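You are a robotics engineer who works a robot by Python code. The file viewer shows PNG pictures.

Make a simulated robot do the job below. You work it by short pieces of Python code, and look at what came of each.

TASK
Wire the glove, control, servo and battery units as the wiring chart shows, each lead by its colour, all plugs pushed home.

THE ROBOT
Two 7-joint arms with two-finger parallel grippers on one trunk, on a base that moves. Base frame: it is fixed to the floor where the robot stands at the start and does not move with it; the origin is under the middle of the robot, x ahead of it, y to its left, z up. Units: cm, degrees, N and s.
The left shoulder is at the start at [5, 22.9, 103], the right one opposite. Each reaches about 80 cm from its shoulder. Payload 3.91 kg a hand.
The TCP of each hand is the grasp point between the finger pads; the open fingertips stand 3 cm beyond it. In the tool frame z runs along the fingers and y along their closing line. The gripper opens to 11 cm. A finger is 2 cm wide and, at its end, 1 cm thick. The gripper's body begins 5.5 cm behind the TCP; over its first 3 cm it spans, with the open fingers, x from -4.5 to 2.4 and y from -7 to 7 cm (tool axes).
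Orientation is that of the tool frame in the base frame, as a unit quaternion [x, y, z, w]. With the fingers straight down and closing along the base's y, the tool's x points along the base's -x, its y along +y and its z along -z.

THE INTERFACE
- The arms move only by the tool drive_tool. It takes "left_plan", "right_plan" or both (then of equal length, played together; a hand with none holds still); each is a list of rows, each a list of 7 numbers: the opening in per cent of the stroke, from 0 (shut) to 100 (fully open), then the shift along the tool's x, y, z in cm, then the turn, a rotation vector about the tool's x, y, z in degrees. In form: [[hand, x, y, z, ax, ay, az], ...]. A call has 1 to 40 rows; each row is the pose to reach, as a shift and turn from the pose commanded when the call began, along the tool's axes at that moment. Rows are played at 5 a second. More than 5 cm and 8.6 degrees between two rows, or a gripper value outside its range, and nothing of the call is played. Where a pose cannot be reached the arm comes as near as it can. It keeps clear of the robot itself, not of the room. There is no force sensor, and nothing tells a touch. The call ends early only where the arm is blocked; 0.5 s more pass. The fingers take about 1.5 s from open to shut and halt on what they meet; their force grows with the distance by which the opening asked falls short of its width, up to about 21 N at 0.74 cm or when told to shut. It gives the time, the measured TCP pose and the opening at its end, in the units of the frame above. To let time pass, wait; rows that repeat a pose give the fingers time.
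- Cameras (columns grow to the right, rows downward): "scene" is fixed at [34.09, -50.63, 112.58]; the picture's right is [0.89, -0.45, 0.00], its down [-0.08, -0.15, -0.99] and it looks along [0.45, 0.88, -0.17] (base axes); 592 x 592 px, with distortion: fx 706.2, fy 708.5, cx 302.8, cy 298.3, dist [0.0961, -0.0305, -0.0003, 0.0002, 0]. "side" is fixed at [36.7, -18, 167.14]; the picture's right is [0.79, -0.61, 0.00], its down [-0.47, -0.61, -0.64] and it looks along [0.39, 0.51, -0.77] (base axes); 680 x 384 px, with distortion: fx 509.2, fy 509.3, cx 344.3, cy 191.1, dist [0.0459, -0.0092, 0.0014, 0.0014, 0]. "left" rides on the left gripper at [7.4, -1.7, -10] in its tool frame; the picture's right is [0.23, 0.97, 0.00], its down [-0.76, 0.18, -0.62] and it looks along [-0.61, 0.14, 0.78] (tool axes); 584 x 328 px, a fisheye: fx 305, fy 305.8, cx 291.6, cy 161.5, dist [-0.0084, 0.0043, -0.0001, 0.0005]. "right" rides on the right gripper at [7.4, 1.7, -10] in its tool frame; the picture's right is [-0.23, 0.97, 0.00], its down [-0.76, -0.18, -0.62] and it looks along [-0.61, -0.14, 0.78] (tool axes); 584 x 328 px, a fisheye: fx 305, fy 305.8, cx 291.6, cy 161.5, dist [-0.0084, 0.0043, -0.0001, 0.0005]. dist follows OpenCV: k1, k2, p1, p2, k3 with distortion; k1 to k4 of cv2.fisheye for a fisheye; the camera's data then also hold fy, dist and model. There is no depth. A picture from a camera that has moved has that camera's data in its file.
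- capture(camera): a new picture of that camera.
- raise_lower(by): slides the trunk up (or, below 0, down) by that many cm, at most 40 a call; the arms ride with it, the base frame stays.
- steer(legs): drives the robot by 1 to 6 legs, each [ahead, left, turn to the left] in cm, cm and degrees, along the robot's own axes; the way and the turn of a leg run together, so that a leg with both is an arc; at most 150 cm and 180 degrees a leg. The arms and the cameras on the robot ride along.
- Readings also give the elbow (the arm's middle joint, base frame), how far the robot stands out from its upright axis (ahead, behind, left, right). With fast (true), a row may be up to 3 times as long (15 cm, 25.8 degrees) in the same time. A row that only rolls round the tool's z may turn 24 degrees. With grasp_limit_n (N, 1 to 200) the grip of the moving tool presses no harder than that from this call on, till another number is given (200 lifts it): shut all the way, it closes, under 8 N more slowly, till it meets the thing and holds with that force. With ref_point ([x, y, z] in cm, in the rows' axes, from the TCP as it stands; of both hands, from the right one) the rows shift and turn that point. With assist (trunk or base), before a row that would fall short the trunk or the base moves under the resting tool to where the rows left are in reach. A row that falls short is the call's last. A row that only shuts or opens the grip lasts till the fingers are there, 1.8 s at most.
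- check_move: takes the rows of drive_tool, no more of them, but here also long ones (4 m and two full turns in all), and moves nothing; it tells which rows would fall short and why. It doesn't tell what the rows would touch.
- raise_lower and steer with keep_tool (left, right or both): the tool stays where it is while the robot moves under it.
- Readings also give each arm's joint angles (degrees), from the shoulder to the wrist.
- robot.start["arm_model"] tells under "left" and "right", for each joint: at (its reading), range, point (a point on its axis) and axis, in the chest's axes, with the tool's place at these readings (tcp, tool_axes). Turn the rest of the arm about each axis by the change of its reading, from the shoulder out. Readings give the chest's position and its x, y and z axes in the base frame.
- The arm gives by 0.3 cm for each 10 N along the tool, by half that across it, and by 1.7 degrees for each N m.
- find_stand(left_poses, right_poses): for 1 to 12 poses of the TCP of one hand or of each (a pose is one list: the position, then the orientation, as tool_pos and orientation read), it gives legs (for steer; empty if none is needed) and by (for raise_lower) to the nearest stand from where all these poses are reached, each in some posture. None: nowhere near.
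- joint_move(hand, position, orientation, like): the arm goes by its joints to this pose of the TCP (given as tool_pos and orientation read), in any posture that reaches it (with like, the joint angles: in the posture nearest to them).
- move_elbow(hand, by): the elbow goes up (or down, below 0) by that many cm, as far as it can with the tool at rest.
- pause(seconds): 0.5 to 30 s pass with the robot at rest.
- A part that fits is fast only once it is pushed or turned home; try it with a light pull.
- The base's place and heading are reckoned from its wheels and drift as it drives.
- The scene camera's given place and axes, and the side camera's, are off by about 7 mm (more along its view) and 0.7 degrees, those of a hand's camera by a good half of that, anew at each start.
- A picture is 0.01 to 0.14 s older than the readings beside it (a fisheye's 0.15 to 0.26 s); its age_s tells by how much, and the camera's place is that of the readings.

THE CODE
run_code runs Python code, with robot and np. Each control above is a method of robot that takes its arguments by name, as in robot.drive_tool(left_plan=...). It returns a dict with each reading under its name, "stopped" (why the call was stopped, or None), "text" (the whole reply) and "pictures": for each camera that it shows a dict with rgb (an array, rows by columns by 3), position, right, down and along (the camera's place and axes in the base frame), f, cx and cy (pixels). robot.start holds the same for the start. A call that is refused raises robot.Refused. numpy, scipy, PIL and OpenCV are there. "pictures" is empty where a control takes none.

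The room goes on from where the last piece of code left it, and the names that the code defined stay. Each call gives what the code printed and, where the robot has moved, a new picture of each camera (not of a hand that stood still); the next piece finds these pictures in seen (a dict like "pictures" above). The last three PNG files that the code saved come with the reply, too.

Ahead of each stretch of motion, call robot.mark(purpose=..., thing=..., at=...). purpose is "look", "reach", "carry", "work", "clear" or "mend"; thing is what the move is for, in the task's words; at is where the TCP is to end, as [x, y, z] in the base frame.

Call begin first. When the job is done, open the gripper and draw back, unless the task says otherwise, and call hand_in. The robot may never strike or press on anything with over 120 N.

Request:
begin()

```text
The code runs in /workdir/runs/start0.
time_s: 0.0
left_tool_pos: [29.11, 43.28, 107.87]
left_orientation: [0.001, 1.0, 0.0, 0.0]
left_opening: 11.01
left_joint angles: [22.0, 119.9, 2.2, 106.7, 125.3, -104.8, 16.1]
left_elbow: [1.22, 49.6, 117.96]
right_tool_pos: [28.35, 5.22, 110.48]
right_orientation: [0.0, 1.0, 0.0, -0.001]
right_opening: 11.01
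right_joint angles: [112.9, 0.0, -61.4, 92.3, 116.6, -115.2, 104.2]
right_elbow: [33.38, -21.24, 115.91]
trunk travel left (down, up): [-25.0, 25.3]
robot x, y, heading: [0.06, -0.26, 0.2]
stands out: [39.6, 29.5, 56.6, 29.5]
chest position: [-0.05, -0.09, 102.94]
chest axes: [[1.0, 0.0, 0.0], [0.0, 1.0, 0.0], [0.0, 0.0, 1.0]]
at 0 s; pictures: scene, right, left, side
```

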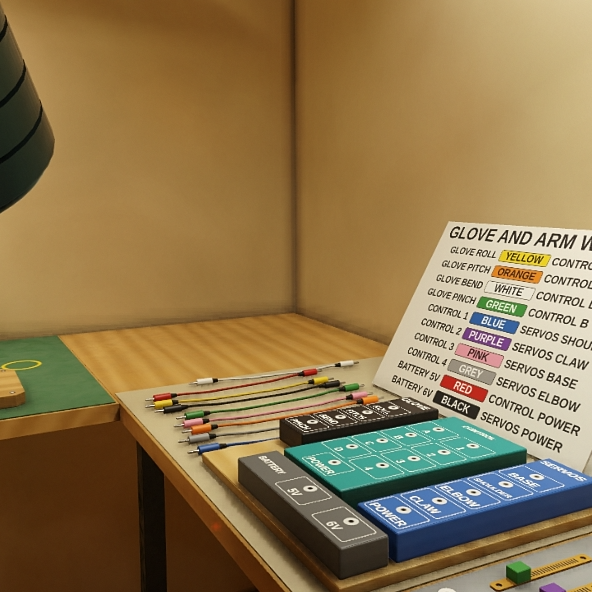

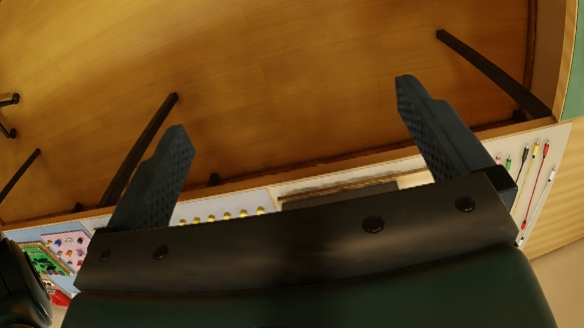

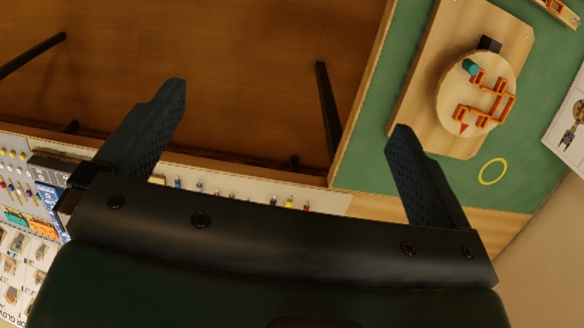

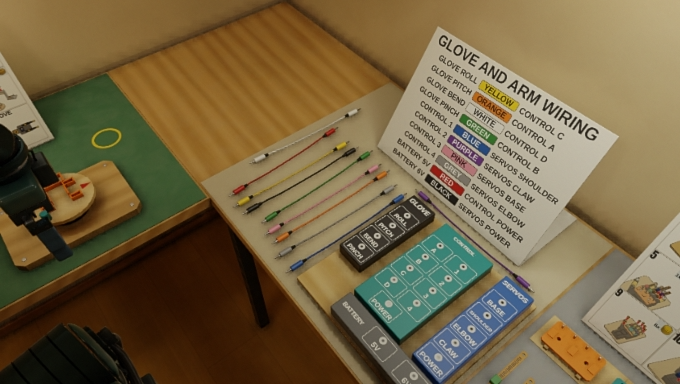

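```python
from PIL import Image
import cv2, json
print(robot.start.keys())
P=robot.start['pictures']
for k,v in P.items():
    print(k,{a:b for a,b in v.items() if a!='rgb'})
def up(img,box,s,name):
    x0,y0,x1,y1=box
    im=Image.fromarray(img[y0:y1,x0:x1]).resize(((x1-x0)*s,(y1-y0)*s),Image.LANCZOS); im.save(name)
up(P['side']['rgb'],(370,20,630,270),4,'a.png')
up(P['side']['rgb'],(210,90,560,384),4,'b.png')
up(P['scene']['rgb'],(130,330,592,592),3,'c.png')
print(robot.start['arm_model'])
print(robot.start['text'])
```

```text
dict_keys(['stopped', 'text', 'time_s', 'left_tool_pos', 'left_orientation', 'left_opening', 'left_joint angles', 'left_elbow', 'right_tool_pos', 'right_orientation', 'right_opening', 'right_joint angles', 'right_elbow', 'trunk travel left (down, up)', 'robot x, y, heading', 'stands out', 'chest position', 'chest axes', 'pictures', 'arm_model'])
scene {'position': array([ 34.09, -50.63, 112.58]), 'right': array([ 0.8915, -0.453 ,  0.    ]), 'down': array([-0.0752, -0.148 , -0.9861]), 'along': array([ 0.4467,  0.8791, -0.166 ]), 'f': 706.2, 'cx': 302.8, 'cy': 298.3, 'fy': 708.5, 'dist': array([ 0.0961, -0.0305, -0.0003,  0.0002,  0.    ]), 'model': 'radial', 'age_s': 0.105}
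right {'position': array([ 20.91,   6.93, 120.43]), 'right': array([0.2269, 0.9739, 0.0016]), 'down': array([ 0.7616, -0.1784,  0.6229]), 'along': array([ 0.607 , -0.1402, -0.7822]), 'f': 305.0, 'cx': 291.6, 'cy': 161.5, 'fy': 305.8, 'dist': array([-0.0084,  0.0043, -0.0001,  0.0005]), 'model': 'fisheye', 'age_s': 0.159}
left {'position': array([ 21.68,  41.59, 117.78]), 'right': array([-2.278e-01,  9.737e-01,  2.000e-04]), 'down': array([0.7615, 0.1781, 0.6232]), 'along': array([ 0.6067,  0.1421, -0.7821]), 'f': 305.0, 'cx': 291.6, 'cy': 161.5, 'fy': 305.8, 'dist': array([-0.0084,  0.0043, -0.0001,  0.0005]), 'model': 'fisheye', 'age_s': 0.203}
side {'position': array([ 36.7 , -18.  , 167.14]), 'right': array([ 0.7946, -0.6071,  0.    ]), 'down': array([-0.4682, -0.6128, -0.6367]), 'along': array([ 0.3865,  0.5059, -0.7711]), 'f': 509.2, 'cx': 344.3, 'cy': 191.1, 'fy': 509.3, 'dist': array([ 0.0459, -0.0092,  0.0014,  0.0014,  0.    ]), 'model': 'radial', 'age_s': 0.126}
{'left': {'at': [22.03, 119.91, 2.17, 106.73, 125.32, -104.77, 16.06], 'range': [[-66.0, 170.0], [-23.0, 147.0], [-147.0, 147.0], [2.0, 144.0], [-164.0, 164.0], [-115.0, 115.0], [-172.0, 172.0]], 'point': [[5.0, 16.46, 0.0], [5.0, 22.9, 0.0], [3.26, 30.96, 4.3], [1.03, 49.73, 15.14], [10.12, 48.81, 18.71], [29.07, 43.36, 23.91], [29.07, 43.36, 18.41]], 'axis': [[0.0, -1.0, 0.0], [0.927, 0.0, 0.3752], [0.1871, -0.8668, -0.4623], [0.36, 0.4983, -0.7887], [-0.9292, 0.2675, -0.2551], [-0.2766, -0.961, -0.0004], [-0.0003, -0.0004, 1.0]], 'slides': [False, False, False, False, False, False, False], 'tcp': [29.08, 43.36, 4.91], 'tool_axes': [[-1.0, 0.0, -0.0003], [0.0, 1.0, 0.0004], [0.0003, 0.0004, -1.0]]}, 'right': {'at': [112.86, 0.03, -61.4, 92.28, 116.63, -115.17, 104.23], 'range': [[-66.0, 170.0], [-23.0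, 147.0], [-147.0, 147.0], [2.0, 144.0], [-164.0, 164.0], [-115.0, 115.0], [-172.0, 172.0]], 'point': [[5.0, -16.46, 0.0], [5.0, -22.9, 0.0], [13.57, -22.9, 3.61], [33.2, -21.16, 12.92], [32.89, -12.67, 17.82], [28.36, 5.23, 26.5], [28.36, 5.23, 21.0]], 'axis': [[0.0, -1.0, 0.0], [0.3884, 0.0, -0.9215], [0.9215, -0.0004, 0.3884], [-0.3412, -0.4786, 0.809], [-0.222, 0.8773, 0.4254], [0.9694, 0.2453, 0.0], [-0.0001, 0.0002, -1.0]], 'slides': [False, False, False, False, False, False, False], 'tcp': [28.36, 5.23, 7.5], 'tool_axes': [[-1.0, 0.0006, 0.0001], [0.0006, 1.0, 0.0002], [-0.0001, 0.0002, -1.0]]}}
time_s: 0.0
left_tool_pos: [29.11, 43.28, 107.87]
left_orientation: [0.001, 1.0, 0.0, 0.0]
left_opening: 11.01
left_joint angles: [22.0, 119.9, 2.2, 106.7, 125.3, -104.8, 16.1]
left_elbow: [1.22, 49.6, 117.96]
right_tool_pos: [28.35, 5.22, 110.48]
right_orientation: [0.0, 1.0, 0.0, -0.001]
right_opening: 11.01
right_joint angles: [112.9, 0.0, -61.4, 92.3, 116.6, -115.2, 104.2]
right_elbow: [33.38, -21.24, 115.91]
trunk travel left (down, up): [-25.0, 25.3]
robot x, y, heading: [0.06, -0.26, 0.2]
stands out: [39.6, 29.5, 56.6, 29.5]
chest position: [-0.05, -0.09, 102.94]
chest axes: [[1.0, 0.0, 0.0], [0.0, 1.0, 0.0], [0.0, 0.0, 1.0]]
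at 0 s; pictures: a.png, b.png, c.png
```

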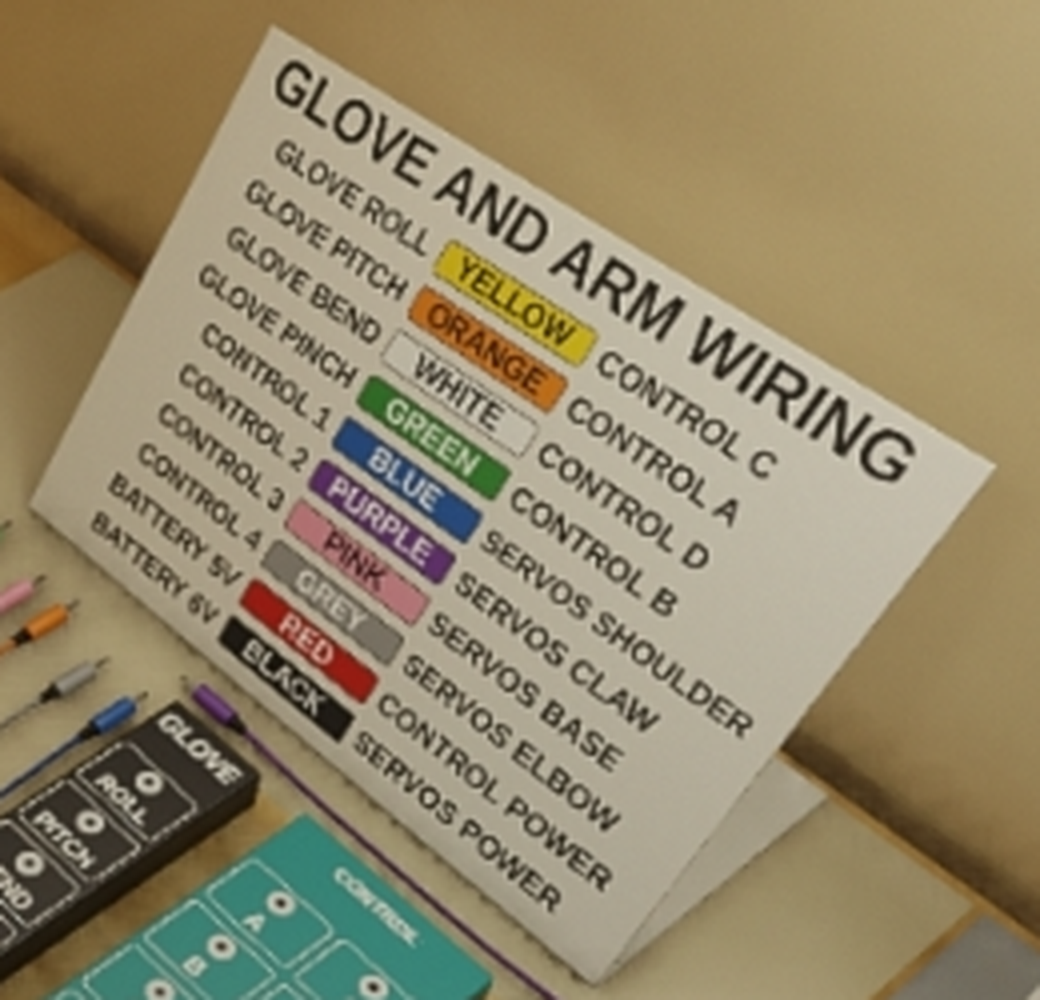

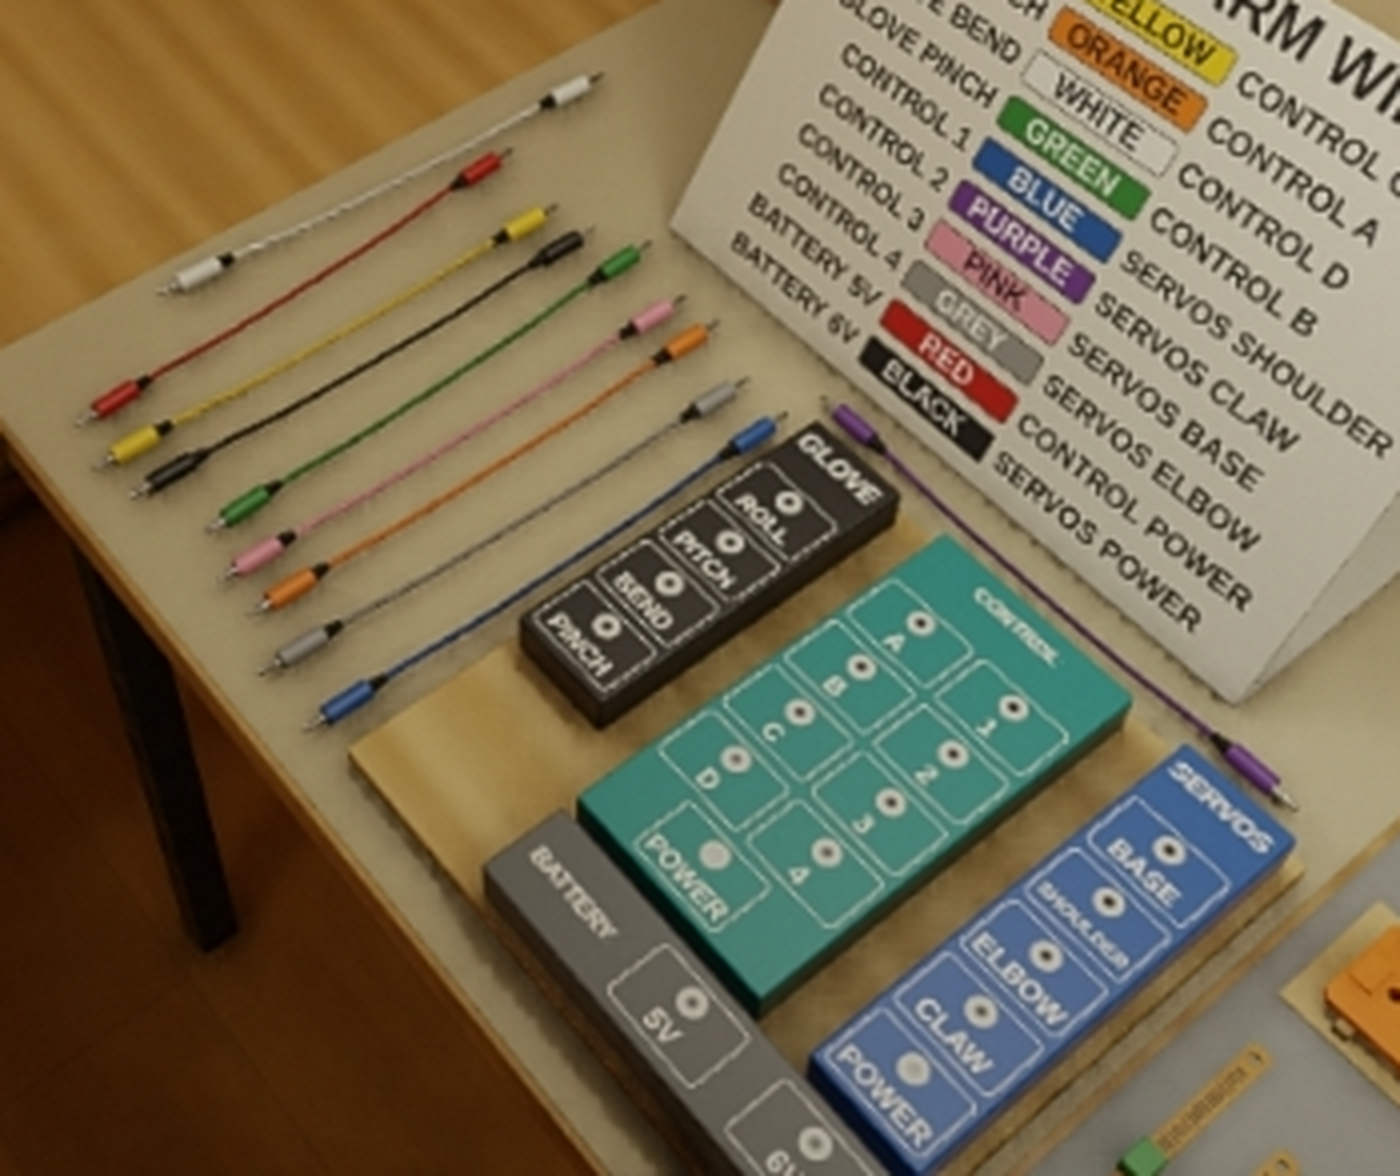

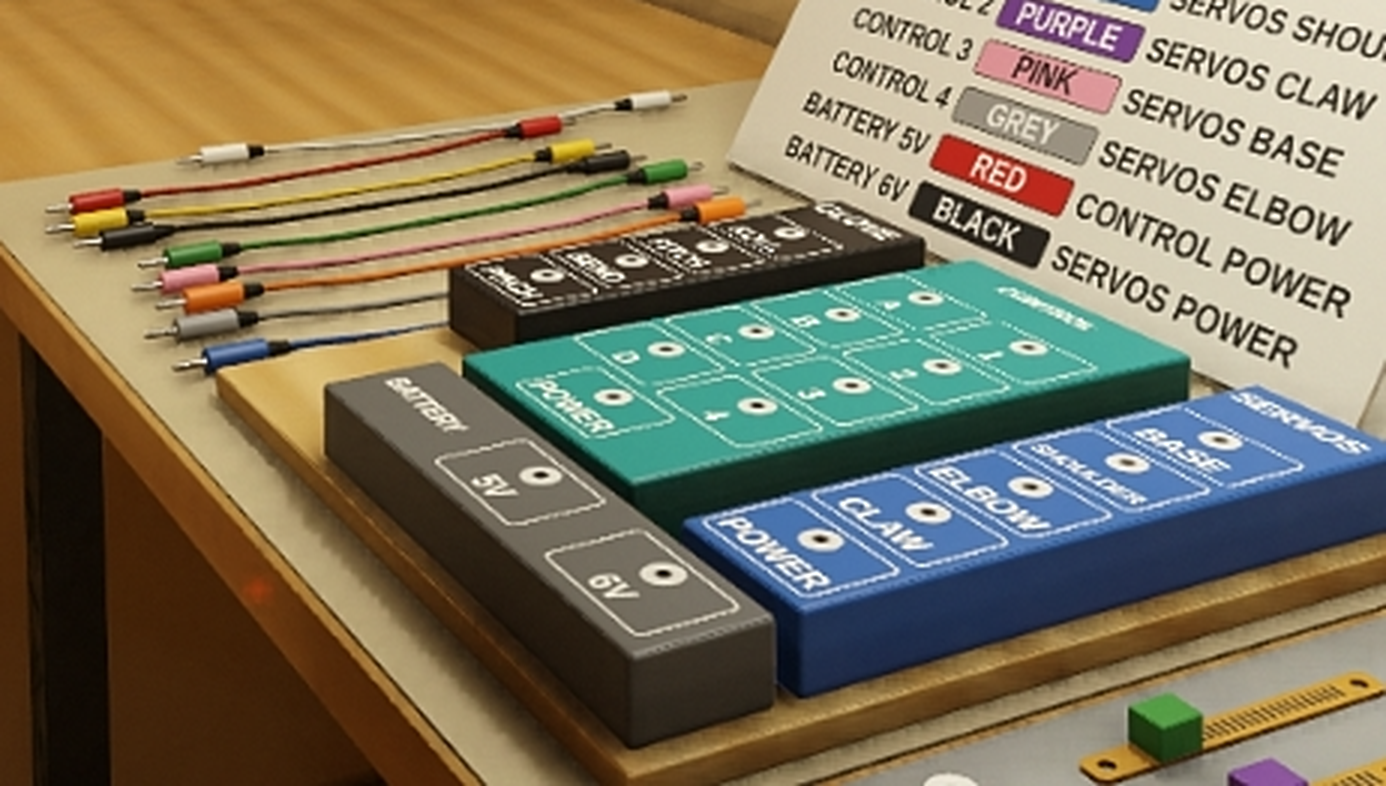

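```python
from scipy.spatial.transform import Rotation as R
from scipy.optimize import least_squares
np.set_printoptions(precision=2,suppress=True,linewidth=150)
def Kmat(c): return np.array([[c['f'],0,c['cx']],[0,c['fy'],c['cy']],[0,0,1.]])
def Rcam(c):
    M=np.array([c['right'],c['down'],c['along']],float)
    U,S,Vt=np.linalg.svd(M); return U@Vt
def proj(c,X):
    X=np.atleast_2d(np.array(X,float)); Xc=(X-c['position'])@Rcam(c).T
    if c['model']=='fisheye':
        r=np.hypot(Xc[:,0],Xc[:,1]); th=np.arctan2(r,Xc[:,2]); k=c['dist']
        td=th*(1+k[0]*th**2+k[1]*th**4+k[2]*th**6+k[3]*th**8)
        s=td/np.maximum(r,1e-9)
        return np.c_[c['f']*Xc[:,0]*s+c['cx'],c['fy']*Xc[:,1]*s+c['cy']]
    p,_=cv2.projectPoints(Xc.reshape(-1,1,3),np.zeros(3),np.zeros(3),Kmat(c),np.array(c['dist'],float))
    return p.reshape(-1,2)
def ray(c,uv):
    uv=np.atleast_2d(np.array(uv,float))
    if c['model']=='fisheye':
        x=(uv[:,0]-c['cx'])/c['f']; y=(uv[:,1]-c['cy'])/c['fy']; td=np.hypot(x,y); th=td.copy(); k=c['dist']
        for i in range(10): th=td/(1+k[0]*th**2+k[1]*th**4+k[2]*th**6+k[3]*th**8)
        s=np.sin(th)/np.maximum(td,1e-9); d=np.c_[x*s,y*s,np.cos(th)]
    else:
        n=cv2.undistortPoints(uv.reshape(-1,1,2),Kmat(c),np.array(c['dist'],float)).reshape(-1,2)
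        d=np.c_[n,np.ones(len(n))]; d/=np.linalg.norm(d,axis=1)[:,None]
    return d@Rcam(c)
def onz(c,uv,z):
    d=ray(c,uv); t=(z-c['position'][2])/d[:,2]; return c['position']+d*t[:,None]
def tri(obs):
    A=np.zeros((3,3));b=np.zeros(3)
    for c,uv in obs:
        d=ray(c,uv)[0]; M=np.eye(3)-np.outer(d,d); A+=M; b+=M@c['position']
    X=np.linalg.solve(A,b)
    return X,[np.round(proj(c,X)[0]-uv,1) for c,uv in obs]
S0=P['scene'];D0=P['side']
sb=lambda x,y:(210+(x+.5)/4-.5,90+(y+.5)/4-.5)
sc=lambda x,y:(130+(x+.5)/3-.5,330+(y+.5)/3-.5)
sock_px={'ROLL':((789,501),(790,233)),'PITCH':((729,541),(712,246)),'BEND':((669,583),(631,260)),'PINCH':((606,626),(547,275)),
'A':((920,623),(925,298)),'B':((861,666),(842,314)),'C':((800,712),(756,331)),'D':((736,759),(666,349)),
'1':((1013,708),(1028,347)),'2':((953,754),(942,366)),'3':((891,802),(851,385)),'4':((827,852),(758,405)),'CP':((714,855),(613,397)),
'BASE':((1169,850),(1220,440)),'SHOULDER':((1108,902),(1128,462)),'ELBOW':((1046,956),(1030,487)),'CLAW':((981,1012),(928,512)),'SP':((913,1069),(820,539)),
'5V':((691,1002),(540,475)),'6V':((814,1142),(663,573))}
sock0={}
for k,(a,b) in sock_px.items():
    X,e=tri([(D0,sb(*a)),(S0,sc(*b))]); sock0[k]=X; print(k,X,e)
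plug_px={'white':((200,275),(226,153),(572,91),(647,101)),'red':((116,398),(97,201),(481,167),(541,126)),'yellow':((136,444),(101,221),(526,222),(573,151)),
'black':((171,474),(128,236),(561,247),(608,161)),'green':((245,505),(192,254),(621,261),(663,171)),'pink':((256,556),(187,279),(653,315),(686,195)),
'orange':((290,588),(213,296),(686,341),(720,209)),'grey':((302,647),(208,323),None,None),'blue':((346,702),(236,355),None,None)}
for k,v in plug_px.items():
    for a,b in ((v[0],v[1]),(v[2],v[3])):
        if a: X,e=tri([(D0,sb(*a)),(S0,sc(*b))]); print(k,X,e)
```

```text
ROLL [85.5  24.4  82.78] [array([ 0.5, -0.1]), array([-0.8,  0.2])]
PITCH [81.38 24.32 82.82] [array([ 0.6, -0.2]), array([-1. ,  0.2])]
BEND [77.26 24.16 82.88] [array([ 0.6, -0.2]), array([-0.9,  0.2])]
PINCH [73.17 24.06 82.9 ] [array([ 0.7, -0.2]), array([-1.1,  0.2])]
A [85.49 14.85 82.93] [array([ 0.5, -0.1]), array([-0.8,  0.2])]
B [81.45 14.79 82.95] [array([ 0.4, -0.1]), array([-0.6,  0.1])]
C [77.36 14.65 82.99] [array([ 0.3, -0.1]), array([-0.6,  0.1])]
D [73.29 14.57 83.01] [array([ 0.4, -0.1]), array([-0.7,  0.2])]
1 [85.51  8.69 83.05] [array([ 0.3, -0.1]), array([-0.5,  0.1])]
2 [81.5   8.64 83.02] [array([ 0.3, -0.1]), array([-0.5,  0.1])]
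3 [77.42  8.57 83.06] [array([ 0.2, -0.1]), array([-0.4,  0.1])]
4 [73.38  8.46 83.09] [array([ 0.4, -0.1]), array([-0.6,  0.1])]
CP [69.26 11.45 83.03] [array([ 0.4, -0.1]), array([-0.7,  0.2])]
BASE [85.66 -0.71 83.12] [array([ 0.2, -0. ]), array([-0.3,  0.1])]
SHOULDER [81.57 -0.81 83.17] [array([ 0.3, -0. ]), array([-0.5,  0.1])]
ELBOW [77.5  -0.91 83.17] [array([ 0.1, -0. ]), array([-0.2,  0. ])]
CLAW [73.42 -1.01 83.22] [array([ 0.1, -0. ]), array([-0.2,  0. ])]
SP [69.38 -1.05 83.23] [array([ 0.1, -0. ]), array([-0.3,  0.1])]
5V [63.93  6.79 83.14] [array([ 0.4, -0.1]), array([-0.7,  0.1])]
6V [64.04 -0.8  83.23] [array([ 0.2, -0.1]), array([-0.4,  0.1])]
white [71.36 59.87 79.07] [array([ 1.4, -0.5]), array([-2.1,  0.3])]
white [98.72 59.44 78.9 ] [array([ 0.5, -0.2]), array([-0.7,  0.2])]
red [62.61 54.65 79.04] [array([ 1.2, -0.4]), array([-1.8,  0.3])]
red [90.06 57.32 78.89] [array([ 1.1, -0.3]), array([-1.6,  0.3])]
yellow [61.79 51.02 79.13] [array([ 1.2, -0.5]), array([-1.8,  0.3])]
yellow [89.32 51.81 78.9 ] [array([ 0.8, -0.3]), array([-1.2,  0.3])]
black [62.27 48.02 79.15] [array([ 1.3, -0.5]), array([-2. ,  0.3])]
black [89.73 48.7  79.05] [array([ 1.3, -0.4]), array([-1.9,  0.4])]
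green [64.22 43.74 79.23] [array([ 0.9, -0.3]), array([-1.4,  0.2])]
green [91.66 45.65 79.07] [array([ 0.5, -0.2]), array([-0.8,  0.2])]
pink [62.92 40.56 79.2 ] [array([ 1. , -0.4]), array([-1.6,  0.3])]
pink [90.35 41.08 79.18] [array([ 0.5, -0.1]), array([-0.8,  0.2])]
orange [63.21 37.72 79.24] [array([ 1. , -0.4]), array([-1.6,  0.3])]
orange [90.67 38.38 79.13] [array([ 0.8, -0.2]), array([-1.2,  0.3])]
grey [61.73 34.19 79.4 ] [array([ 1.2, -0.5]), array([-2.1,  0.4])]
blue [61.65 30.17 79.38] [array([ 1. , -0.4]), array([-1.7,  0.3])]
at 0 s; pictures: none, as the robot has not moved
```

```python
def ortho(c,z,xr,yr,s,name=None,grid=5):
    xs=np.arange(xr[1],xr[0],-1/s); ys=np.arange(yr[1],yr[0],-1/s)
    Y,X=np.meshgrid(ys,xs); p=proj(c,np.c_[X.ravel(),Y.ravel(),np.full(X.size,z)]).reshape(X.shape+(2,)).astype(np.float32)
    im=cv2.remap(c['rgb'],p[...,0],p[...,1],cv2.INTER_CUBIC)
    if grid:
        ov=im.copy()
        for x in np.arange(np.ceil(xr[0]/grid)*grid,xr[1],grid):
            r=int(round((xr[1]-x)*s)); cv2.line(ov,(0,r),(im.shape[1],r),(0,255,255),1); cv2.putText(im,'%g'%x,(2,r-2),0,.45,(255,255,255),1)
        for y in np.arange(np.ceil(yr[0]/grid)*grid,yr[1],grid):
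            q=int(round((yr[1]-y)*s)); cv2.line(ov,(q,0),(q,im.shape[0]),(0,255,255),1); cv2.putText(im,'%g'%y,(q+2,12),0,.45,(255,255,255),1)
        im=cv2.addWeighted(im,.8,ov,.2,0)
    if name: Image.fromarray(im).save(name)
    return im
ortho(D0,79.2,(50,110),(-20,75),14,'a.png')
ortho(D0,78.6,(0,130),(-30,130),7,'b.png',10)
up(D0['rgb'],(0,100,230,384),4,'c.png')
sa=lambda x,y:(370+(x+.5)/4-.5,20+(y+.5)/4-.5)
print('chart TL',tri([(D0,sa(273,26)),(S0,(448,221.5))]))
print('chart BL',tri([(D0,sa(30,508)),(S0,sc(727,160))]))
print('chart BR',onz(D0,sa(596,985),78.6))
print('glove corner',tri([(D0,sb(520,620)),(S0,sc(450,268))]), tri([(D0,sb(598,702)),(S0,sc(518,311))]),tri([(D0,sb(897,490)),(S0,sc(923,236))]))
print('board corner',tri([(D0,sb(349,749)),(S0,sc(216,371))]))
print('table corner',tri([(D0,(202,182.5)),(S0,(115,393))]))
print('leg foot',onz(D0,[sb(200,948),sb(235,935)],0))
```

```text
chart TL (array([111.31,  46.71, 105.32]), [array([ 0.3, -0.1]), array([-0.4,  0.1])])
chart BL (array([95.88, 46.  , 79.02]), [array([ 1. , -0.3]), array([-1.4,  0.3])])
chart BR [[97.    3.58 78.6 ]]
glove corner (array([70.08, 26.97, 82.78]), [array([ 0.7, -0.3]), array([-1.2,  0.2])]) (array([70.2 , 20.92, 82.88]), [array([ 0.8, -0.3]), array([-1.4,  0.3])]) (array([90.48, 21.54, 82.76]), [array([ 0.7, -0.2]), array([-1.1,  0.3])])
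board corner (array([60.04, 27.61, 79.92]), [array([ 0.5, -0.2]), array([-0.8,  0.2])])
table corner (array([57.06, 61.94, 78.45]), [array([ 0.8, -0.3]), array([-1.3,  0.2])])
leg foot [[59.99 61.02  0.  ]
 [63.04 60.19  0.  ]]
at 0 s; pictures: a.png, b.png, c.png
```

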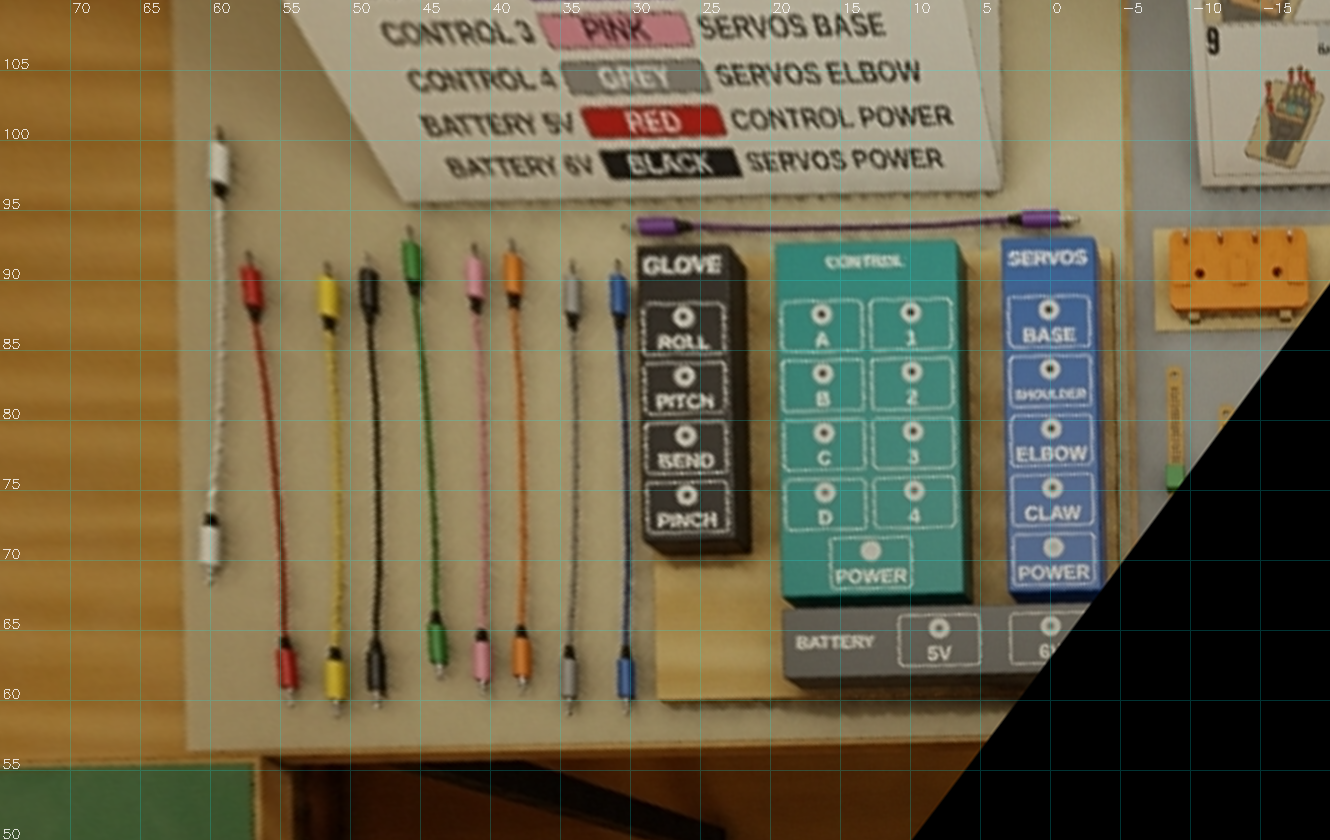

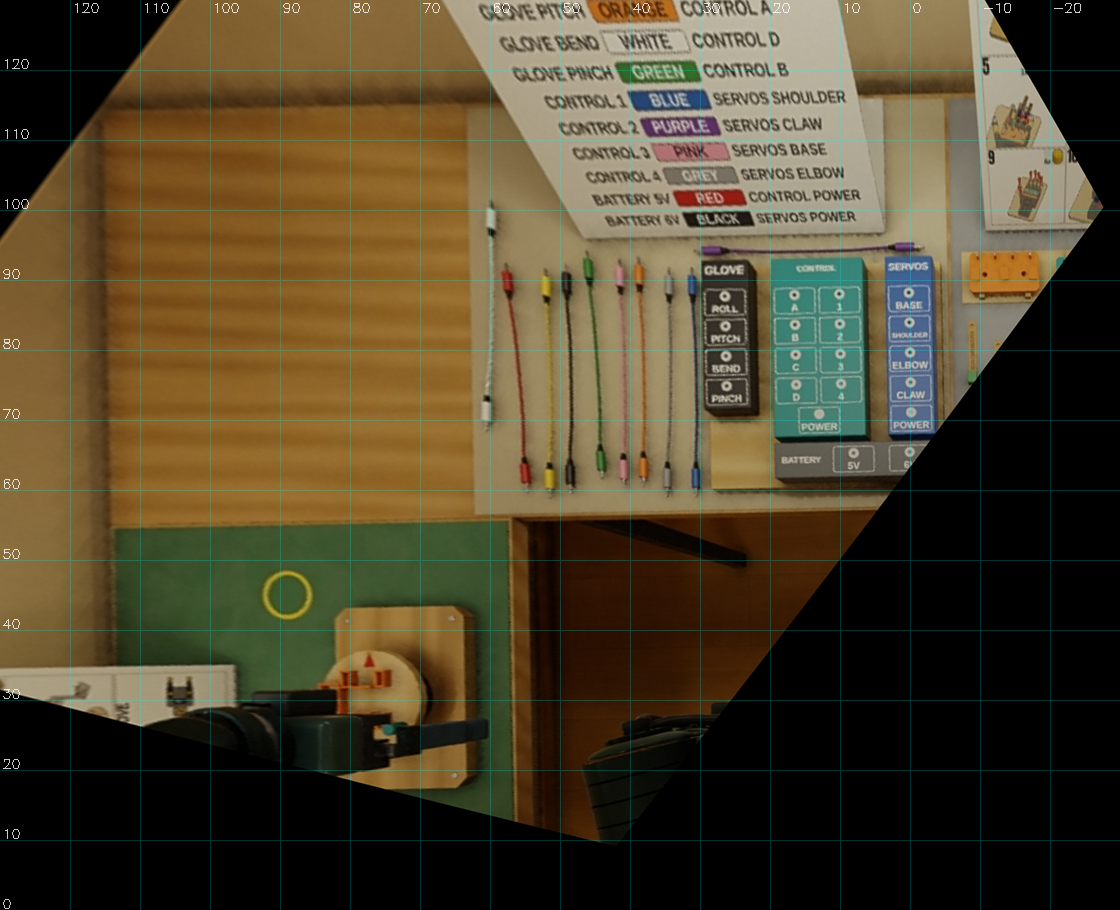

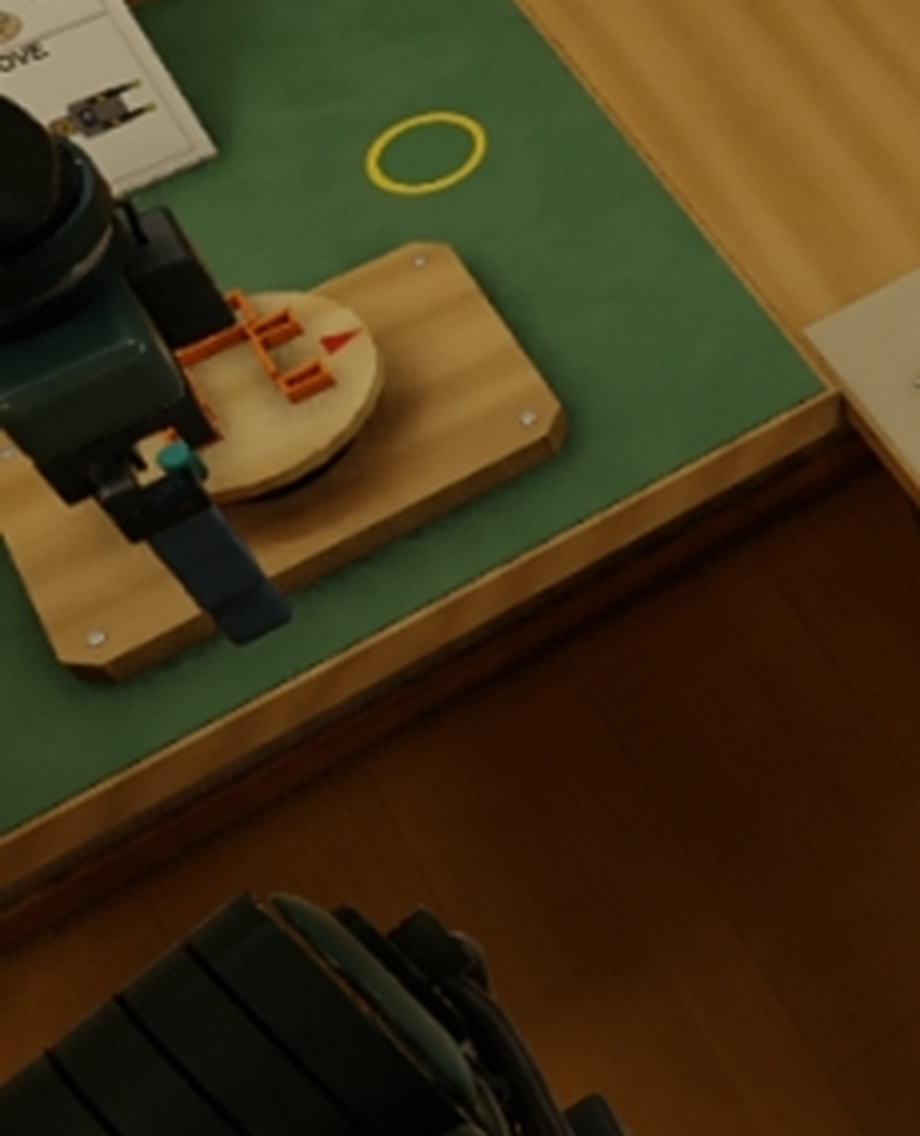

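```python
def pose(r,h): return np.array(r[h+'_tool_pos'],float),R.from_quat(r[h+'_orientation']).as_matrix()
def toolcam(c,p,Rm):
    d=dict(c); d['position']=Rm.T@(c['position']-p)
    for k in('right','down','along'): d[k]=Rm.T@c[k]
    return d
def planeview(c,o,ex,ey,ur,vr,s,grid=1):
    us=np.arange(ur[0],ur[1],1/s); vs=np.arange(vr[0],vr[1],1/s); U,V=np.meshgrid(us,vs)
    X=np.array(o,float)+U.reshape(-1,1)*np.array(ex,float)+V.reshape(-1,1)*np.array(ey,float)
    p=proj(c,X).reshape(U.shape+(2,)).astype(np.float32); im=cv2.remap(c['rgb'],p[...,0],p[...,1],cv2.INTER_CUBIC)
    if grid:
        ov=im.copy()
        for u in np.arange(np.ceil(ur[0]/grid)*grid,ur[1],grid):
            q=int(round((u-ur[0])*s)); cv2.line(ov,(q,0),(q,im.shape[0]),(0,255,255),1); cv2.putText(im,'%g'%u,(q+2,12),0,.4,(255,255,255),1)
        for v in np.arange(np.ceil(vr[0]/grid)*grid,vr[1],grid):
            q=int(round((v-vr[0])*s)); cv2.line(ov,(0,q),(im.shape[1],q),(0,255,255),1); cv2.putText(im,'%g'%v,(2,q-2),0,.4,(255,255,255),1)
        im=cv2.addWeighted(im,.85,ov,.15,0)
    return im
def gam(im,g=.6): return (255*(im/255.)**g).astype(np.uint8)
ims=[]
for h in('left','right'):
    c=toolcam(P[h],*pose(robot.start,h)); print(h,c['position'],c['right'],c['down'],c['along'])
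    for y in(-5.5,5.5): ims.append(gam(planeview(c,(0,y,0),(1,0,0),(0,0,1),(-4,4),(-7,5),40)))
Image.fromarray(np.hstack(ims)).save('a.png')
Image.fromarray(cv2.resize(gam(np.vstack([P['left']['rgb'],P['right']['rgb']])),None,fx=2,fy=2,interpolation=cv2.INTER_CUBIC)).save('b.png')
c=toolcam(P['right'],*pose(robot.start,'right'))
Image.fromarray(gam(planeview(c,(1,0,0),(0,1,0),(0,0,1),(-10,10),(-9,5),50))).save('c.png')
```

```text
left [ 7.43 -1.7  -9.91] [ 0.23  0.97 -0.  ] [-0.76  0.18 -0.62] [-0.61  0.14  0.78]
right [ 7.46  1.71 -9.94] [-0.23  0.97 -0.  ] [-0.76 -0.18 -0.62] [-0.61 -0.14  0.78]
at 0 s; pictures: a.png, b.png, c.png
```

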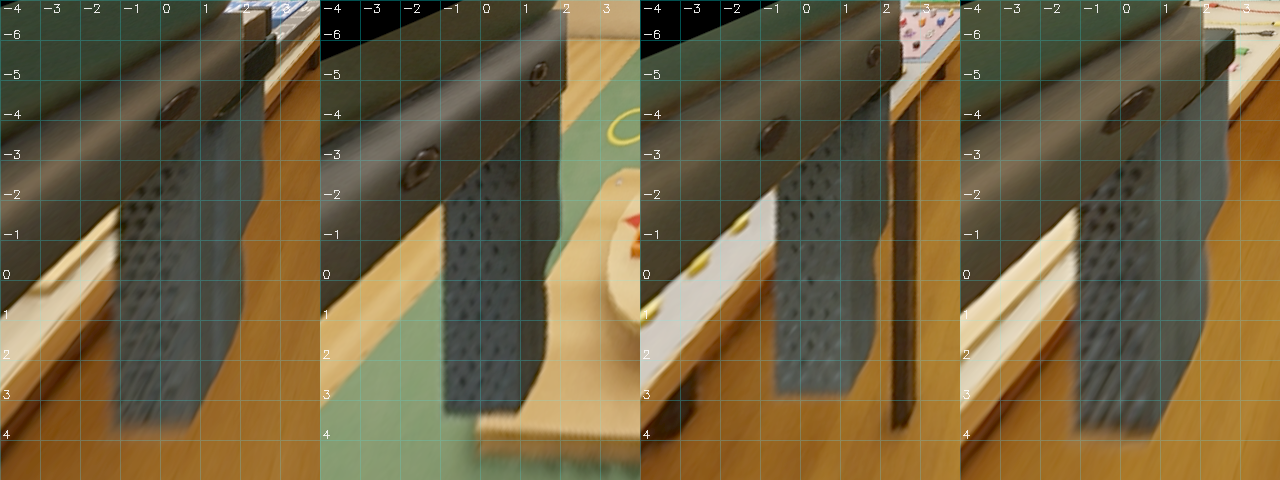

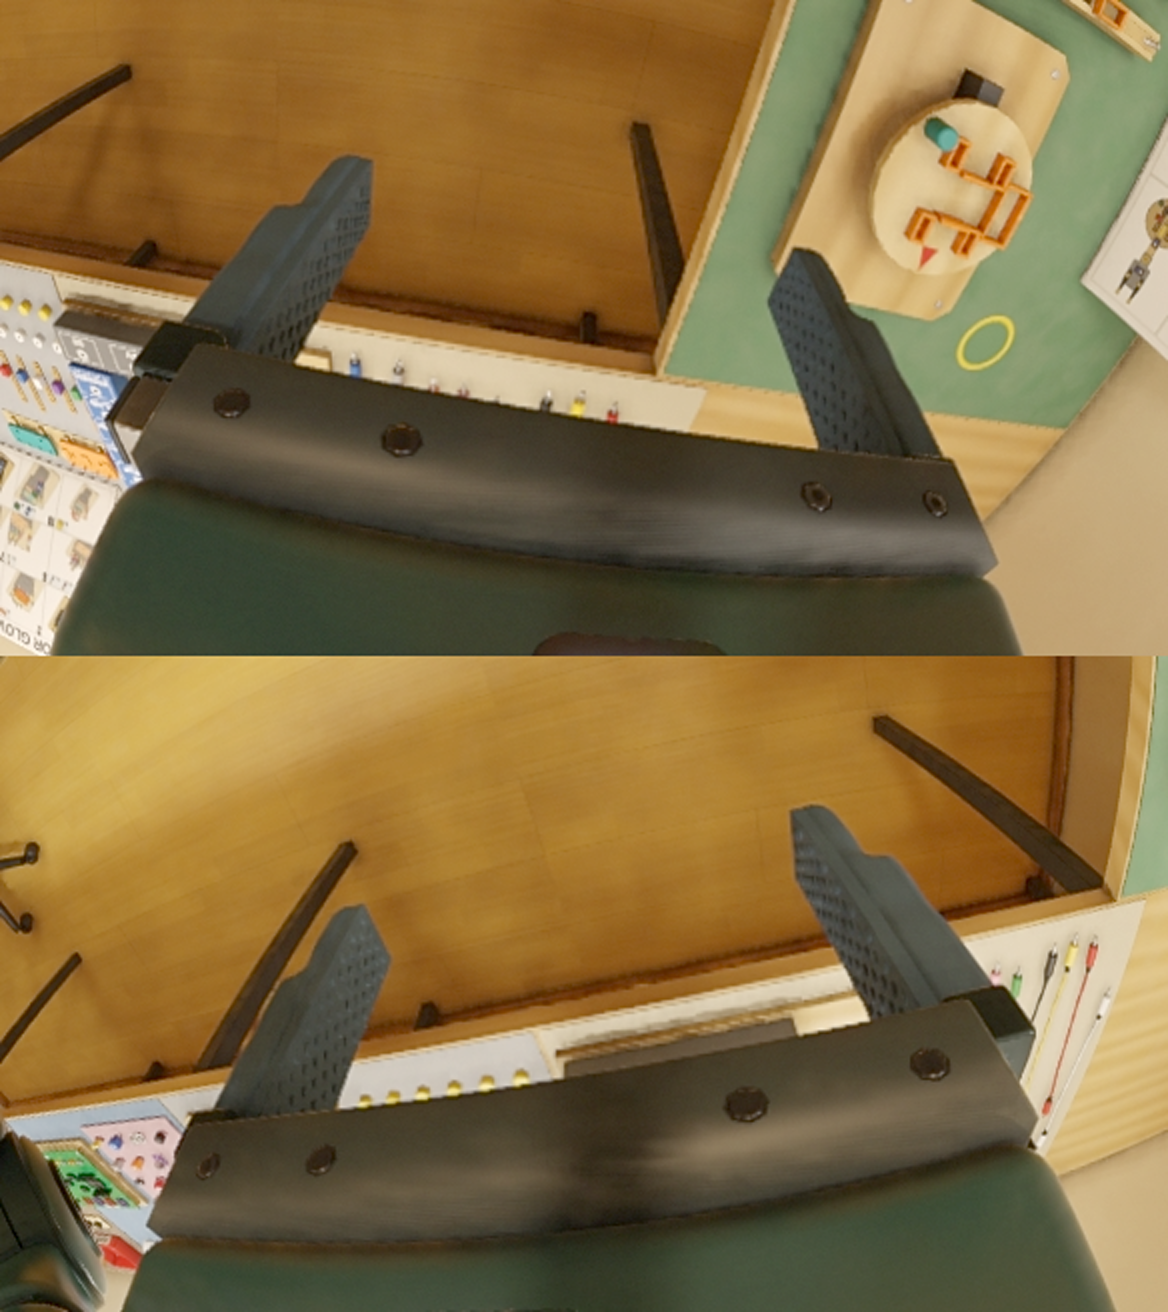

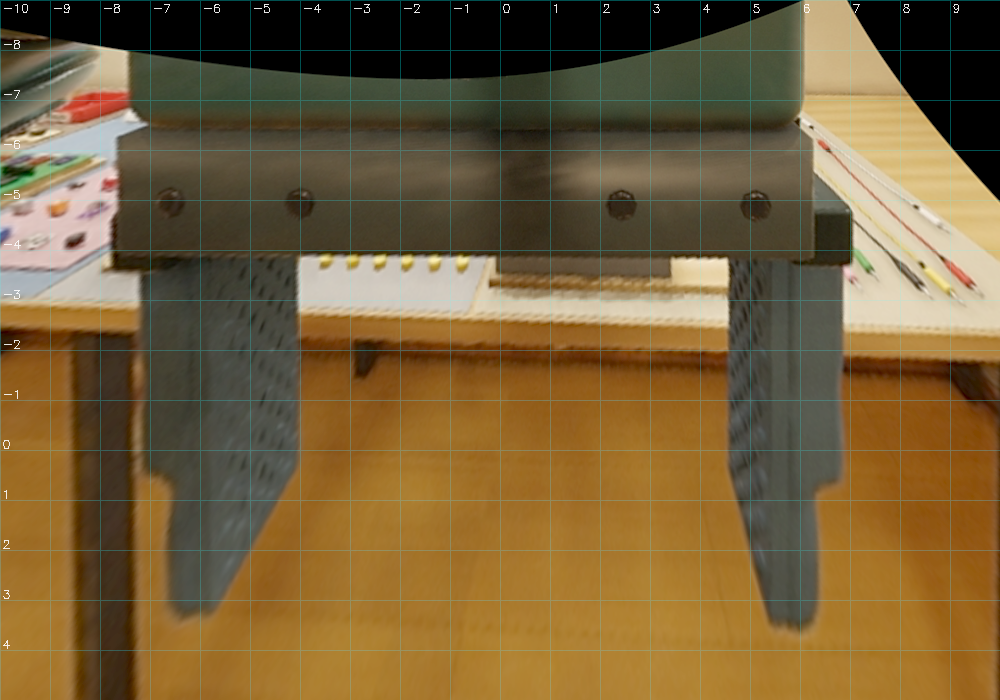

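```python
AM=robot.start['arm_model']
def rotm(a,t):
    a=np.array(a,float);a=a/np.linalg.norm(a);K=np.array([[0,-a[2],a[1]],[a[2],0,-a[0]],[-a[1],a[0],0]])
    return np.eye(3)+np.sin(t)*K+(1-np.cos(t))*K@K
def fk(h,q,full=False):
    m=AM[h];Rm=np.eye(3);t=np.zeros(3);pts=[];axs=[]
    for i in range(7):
        p=np.array(m['point'][i]);pts.append(Rm@p+t);axs.append(Rm@np.array(m['axis'][i]))
        Ri=rotm(m['axis'][i],np.radians(q[i]-m['at'][i])); t=Rm@(p-Ri@p)+t; Rm=Rm@Ri
    pp=Rm@np.array(m['tcp'])+t; RR=Rm@np.array(m['tool_axes']).T
    return (pp,RR,np.array(pts),np.array(axs)) if full else (pp,RR)
for h in('left','right'):
    p,Rm,pts,axs=fk(h,[0,0,0,0,0,0,0],True); print(h,p,Rm,pts,axs,sep='\n')
print(onz(P['right'],[(175,95),(438,33),(38,151)],0), onz(P['left'],[(320,63),(63,36)],0))
def ik(h,p,Rm,q0,n=60,margin=3):
    q=np.array(q0,float);rg=np.array(AM[h]['range'])
    for i in range(n):
        pp,RR,pts,axs=fk(h,q,True)
        e=np.r_[p-pp,20*R.from_matrix(Rm@RR.T).as_rotvec()]
        if np.linalg.norm(e)<.02:break
        J=np.vstack([np.cross(axs,pp-pts).T,20*axs.T])
        for it in range(3):
            dq=np.degrees(J.T@np.linalg.solve(J@J.T+4*np.eye(6),e))
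            bad=((q+dq>rg[:,1]-margin)&(q>=rg[:,1]-margin-1e-6))|((q+dq<rg[:,0]+margin)&(q<=rg[:,0]+margin+1e-6))
            if not bad.any():break
            J[:,bad]=0
        dq*=min(1,25/np.abs(dq).max()); q=np.clip(q+dq,rg[:,0]+margin,rg[:,1]-margin)
    return q,np.linalg.norm(e)
Z=np.array([0,0,1.]);X_=np.array([1.,0,0]);Y_=np.array([0,1.,0])
def gframe(p,n,al,camtop=True):
    # p pin direction, n direction of the hand across the plug
    a=np.radians(al);p=np.array(p,float);n=np.array(n,float);p=p/np.linalg.norm(p);n=n-p*(n@p);n/=np.linalg.norm(n)
    z=np.cos(a)*p+np.sin(a)*n; x=-np.sin(a)*p+np.cos(a)*n
    if not camtop:x=-x
    return np.c_[x,np.cross(z,x),z]
def az(d): return np.array([np.cos(np.radians(d)),np.sin(np.radians(d)),0])
def sols(h,g,Rm,chest,N=25):
    p=np.array(g)-2.3*Rm[:,2]-chest; rg=np.array(AM[h]['range']);out=[];rs=np.random.RandomState(0)
    for i in range(N):
        q,e=ik(h,p,Rm,rs.uniform(rg[:,0],rg[:,1])*.8)
        if e<.1: out.append(q)
    return out
def show(h,g,Rm,chest,name):
    s=sols(h,g,Rm,chest,14)
    w=np.array(g)-21.3*Rm[:,2]-chest-np.array([5,22.9 if h=='left' else -22.9,0])
    print(name,h,'wrist dist %.1f'%np.linalg.norm(w),len(s))
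    for q in sorted(s,key=lambda q:q[1])[::max(1,len(s)//4)]:
        print('    ',np.round(q).astype(int),'elbow',np.round(fk(h,q,True)[2][3]+chest))
ch=np.array([26,22,112.])
show('left',(90,51,79.2),gframe(X_,-Z,60),ch,'pick far yellow')
show('left',(81,24,85),gframe(-Z,-Y_,60),ch,'glove')
show('right',(90,41,79.2),gframe(X_,-Z,60),ch,'pick far pink')
show('right',(81,-1,85),gframe(-Z,Y_,60),ch,'servo')
show('right',(81,14.7,85),gframe(-Z,az(20),40,False),ch,'ctrl A')
show('left',(85,8.6,85),gframe(-Z,az(-20),40,False),ch,'ctrl 1')
```

```text
left
[  5.01  22.9  -79.99]
[[-1.  0.  0.]
 [ 0.  1.  0.]
 [-0.  0. -1.]]
[[  5.    16.46   0.  ]
 [  5.    22.9    0.  ]
 [  5.    22.9   -9.3 ]
 [  7.    22.9  -31.  ]
 [  5.    22.9  -40.6 ]
 [  5.    22.91 -60.99]
 [  5.    22.91 -66.49]]
[[ 0. -1.  0.]
 [ 1.  0.  0.]
 [-0. -0.  1.]
 [-0. -1. -0.]
 [-0. -0.  1.]
 [-0. -1.  0.]
 [-0. -0.  1.]]
right
[  4.98 -22.9  -80.01]
[[-1. -0. -0.]
 [-0.  1.  0.]
 [ 0.  0. -1.]]
[[  5.   -16.46   0.  ]
 [  5.   -22.9    0.  ]
 [  5.   -22.9   -9.3 ]
 [  6.99 -22.89 -31.  ]
 [  4.99 -22.9  -40.61]
 [  4.99 -22.9  -61.01]
 [  4.98 -22.9  -66.51]]
[[ 0. -1.  0.]
 [-1.  0.  0.]
 [-0.  0. -1.]
 [ 0. -1. -0.]
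 [-0.  0. -1.]
 [ 0. -1. -0.]
 [-0.  0. -1.]]
[[  64.58  -57.64    0.  ]
 [  60.89   61.51    0.  ]
 [  68.61 -172.05    0.  ]] [[ 60.85  62.6    0.  ]
 [ 64.99 -56.98  -0.  ]]
pick far yellow left wrist dist 50.8 12
     [ 46 -18  39  75 -24 -78 -31] elbow [53. 37. 92.]
     [103 -16 144  75  97  30 108] elbow [ 61.  38. 117.]
     [ 36   8   1  75   8 -82  -3] elbow [51. 49. 88.]
     [  46   34  -41   75 -141   70 -156] elbow [51. 61. 95.]
code5:28: RuntimeWarning: divide by zero encountered in scalar divide
  dq*=min(1,25/np.abs(dq).max()); q=np.clip(q+dq,rg[:,0]+margin,rg[:,1]-margin)
glove left wrist dist 52.7 10
     [  40  -13   16   69   42 -105   98] elbow [52. 38. 90.]
     [  40    7  -15   69 -107   88  -71] elbow [52. 48. 89.]
     [ 41  12 -23  69  81 -83 111] elbow [53. 50. 90.]
     [ 55  27 -59  69 -68  62 -72] elbow [55. 57. 97.]
     [ 64  30 -76  69 -52  54 -77] elbow [ 56.  59. 100.]
pick far pink right wrist dist 65.6 0
servo right wrist dist 55.8 11
     [  91   -1  132   56  -79 -105   37] elbow [ 62.  -2. 111.]
     [  43   22   -1   56 -102  105  -87] elbow [ 52. -13.  92.]
     [ 43  29 -13  56 -89  99 -86] elbow [ 51. -15.  93.]
     [ 50  39 -40  56 -67  87 -89] elbow [ 51. -20.  97.]
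     [ 52  41 -47  56 -61  84 -90] elbow [ 51. -20.  98.]
     [  77   47 -100   56  -23   72 -104] elbow [ 53. -22. 106.]
ctrl A right wrist dist 40.2 11
     [ 20 -20  -5 105  -8 -88 -17] elbow [43. 10. 85.]
     [ 20 -19  -6 105  -7 -88 -16] elbow [43.  9. 85.]
     [ 20 -16  -8 105  -5 -88 -13] elbow [43.  8. 85.]
     [ 114   17 -143  105   41  -32  104] elbow [ 59.  -9. 123.]
     [ 104   27 -128  105 -135   42  -93] elbow [ 59. -13. 118.]
     [  81   35  -99  105 -138   57 -114] elbow [ 57. -17. 108.]
ctrl 1 left wrist dist 53.0 11
     [ 108  -20 -143   67   83  -29   85] elbow [ 59.  33. 119.]
     [ 43 -20 -37  67  -3 -75  24] elbow [52. 33. 92.]
     [ 43 -20 -37  67  -3 -75  24] elbow [52. 33. 92.]
     [ 43 -20 -37  67  -3 -75  24] elbow [52. 33. 92.]
     [ 51 -12 -53  67  11 -74  36] elbow [55. 37. 94.]
     [  67   -4  -78   67 -148   68 -126] elbow [ 60.  41. 101.]
at 0 s; pictures: none, as the robot has not moved
```

```python
def sh(h,b,z):
    t=np.radians(b[2]);s=22.9 if h=='left' else -22.9
    return np.array([b[0]+5*np.cos(t)-s*np.sin(t),b[1]+5*np.sin(t)+s*np.cos(t),z])
tests=[('right','blue far',(89,30.9,79.2),gframe(X_,-Z,60)),('right','grey far',(89,34.2,79.2),gframe(X_,-Z,60)),('right','pink far',(90,41.1,79.2),gframe(X_,-Z,60)),
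('right','purple',(94.4,1,79.2),gframe(-Y_,-Z,72)),('right','BASE',(85.7,-.7,85),gframe(-Z,Y_,60)),('right','CLAW',(73.4,-1,85),gframe(-Z,Y_,72)),
('right','A',(85.5,14.8,85),gframe(-Z,az(0),40,False)),('right','D',(73.3,14.6,85),gframe(-Z,az(0),40,False)),('right','SP',(69.4,-1,85),gframe(-Z,az(90),40,False)),('right','5V',(64,6.8,85),gframe(-Z,az(30),40,False)),
('left','white far',(98.4,59.4,79.2),gframe(X_,-Z,60)),('left','ROLL',(85.5,24.4,85),gframe(-Z,-Y_,60)),('left','1',(85.5,8.7,85),gframe(-Z,az(-30),40,False)),('left','6V',(64,-.8,85),gframe(-Z,az(-70),60)),('left','CP',(69.3,11.5,85),gframe(-Z,az(-50),60))]
for b,z in(((30,22,6),113),((31,23,8),113),((27,23,8),110)):
    print(b,z,[(n,round(float(np.linalg.norm(np.array(g)-21.3*Rm[:,2]-sh(h,b,z))),1)) for h,n,g,Rm in tests])
def qq(Rm): return list(R.from_matrix(Rm).as_quat())
L=[list(np.array(g)-2.3*Rm[:,2])+qq(Rm) for h,n,g,Rm in tests if h=='left']
Rr=[list(np.array(g)-2.3*Rm[:,2])+qq(Rm) for h,n,g,Rm in tests if h=='right']
try:
    r=robot.find_stand(left_poses=L,right_poses=Rr); print(r['text'])
except Exception as e: print(e)
r=robot.check_move(right_plan=[[100,-5,0,0,0,10,0]]); print(r)
```

```text
(30, 22, 6) 113 [('blue far', 53.7), ('grey far', 55.7), ('pink far', 60.9), ('purple', 59.1), ('BASE', 54.7), ('CLAW', 46.9), ('A', 39.4), ('D', 29.2), ('SP', 37.0), ('5V', 18.8), ('white far', 59.0), ('ROLL', 55.7), ('1', 52.0), ('6V', 41.9), ('CP', 36.1)]
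(31, 23, 8) 113 [('blue far', 51.6), ('grey far', 53.6), ('pink far', 58.8), ('purple', 57.3), ('BASE', 53.6), ('CLAW', 46.1), ('A', 37.3), ('D', 27.2), ('SP', 36.0), ('5V', 17.5), ('white far', 58.6), ('ROLL', 55.6), ('1', 52.5), ('6V', 42.6), ('CP', 36.6)]
(27, 23, 8) 110 [('blue far', 54.0), ('grey far', 55.9), ('pink far', 60.9), ('purple', 60.5), ('BASE', 56.3), ('CLAW', 48.0), ('A', 40.1), ('D', 29.3), ('SP', 38.7), ('5V', 19.1), ('white far', 61.7), ('ROLL', 58.6), ('1', 55.1), ('6V', 44.0), ('CP', 38.2)]
legs: [[37.5, 30.0, 0.0]]
by: 20.0
{'stopped': None, 'text': 'every row is in reach', 'every row is in reach': '', 'pictures': {}}
at 0 s; pictures: scene, side
```

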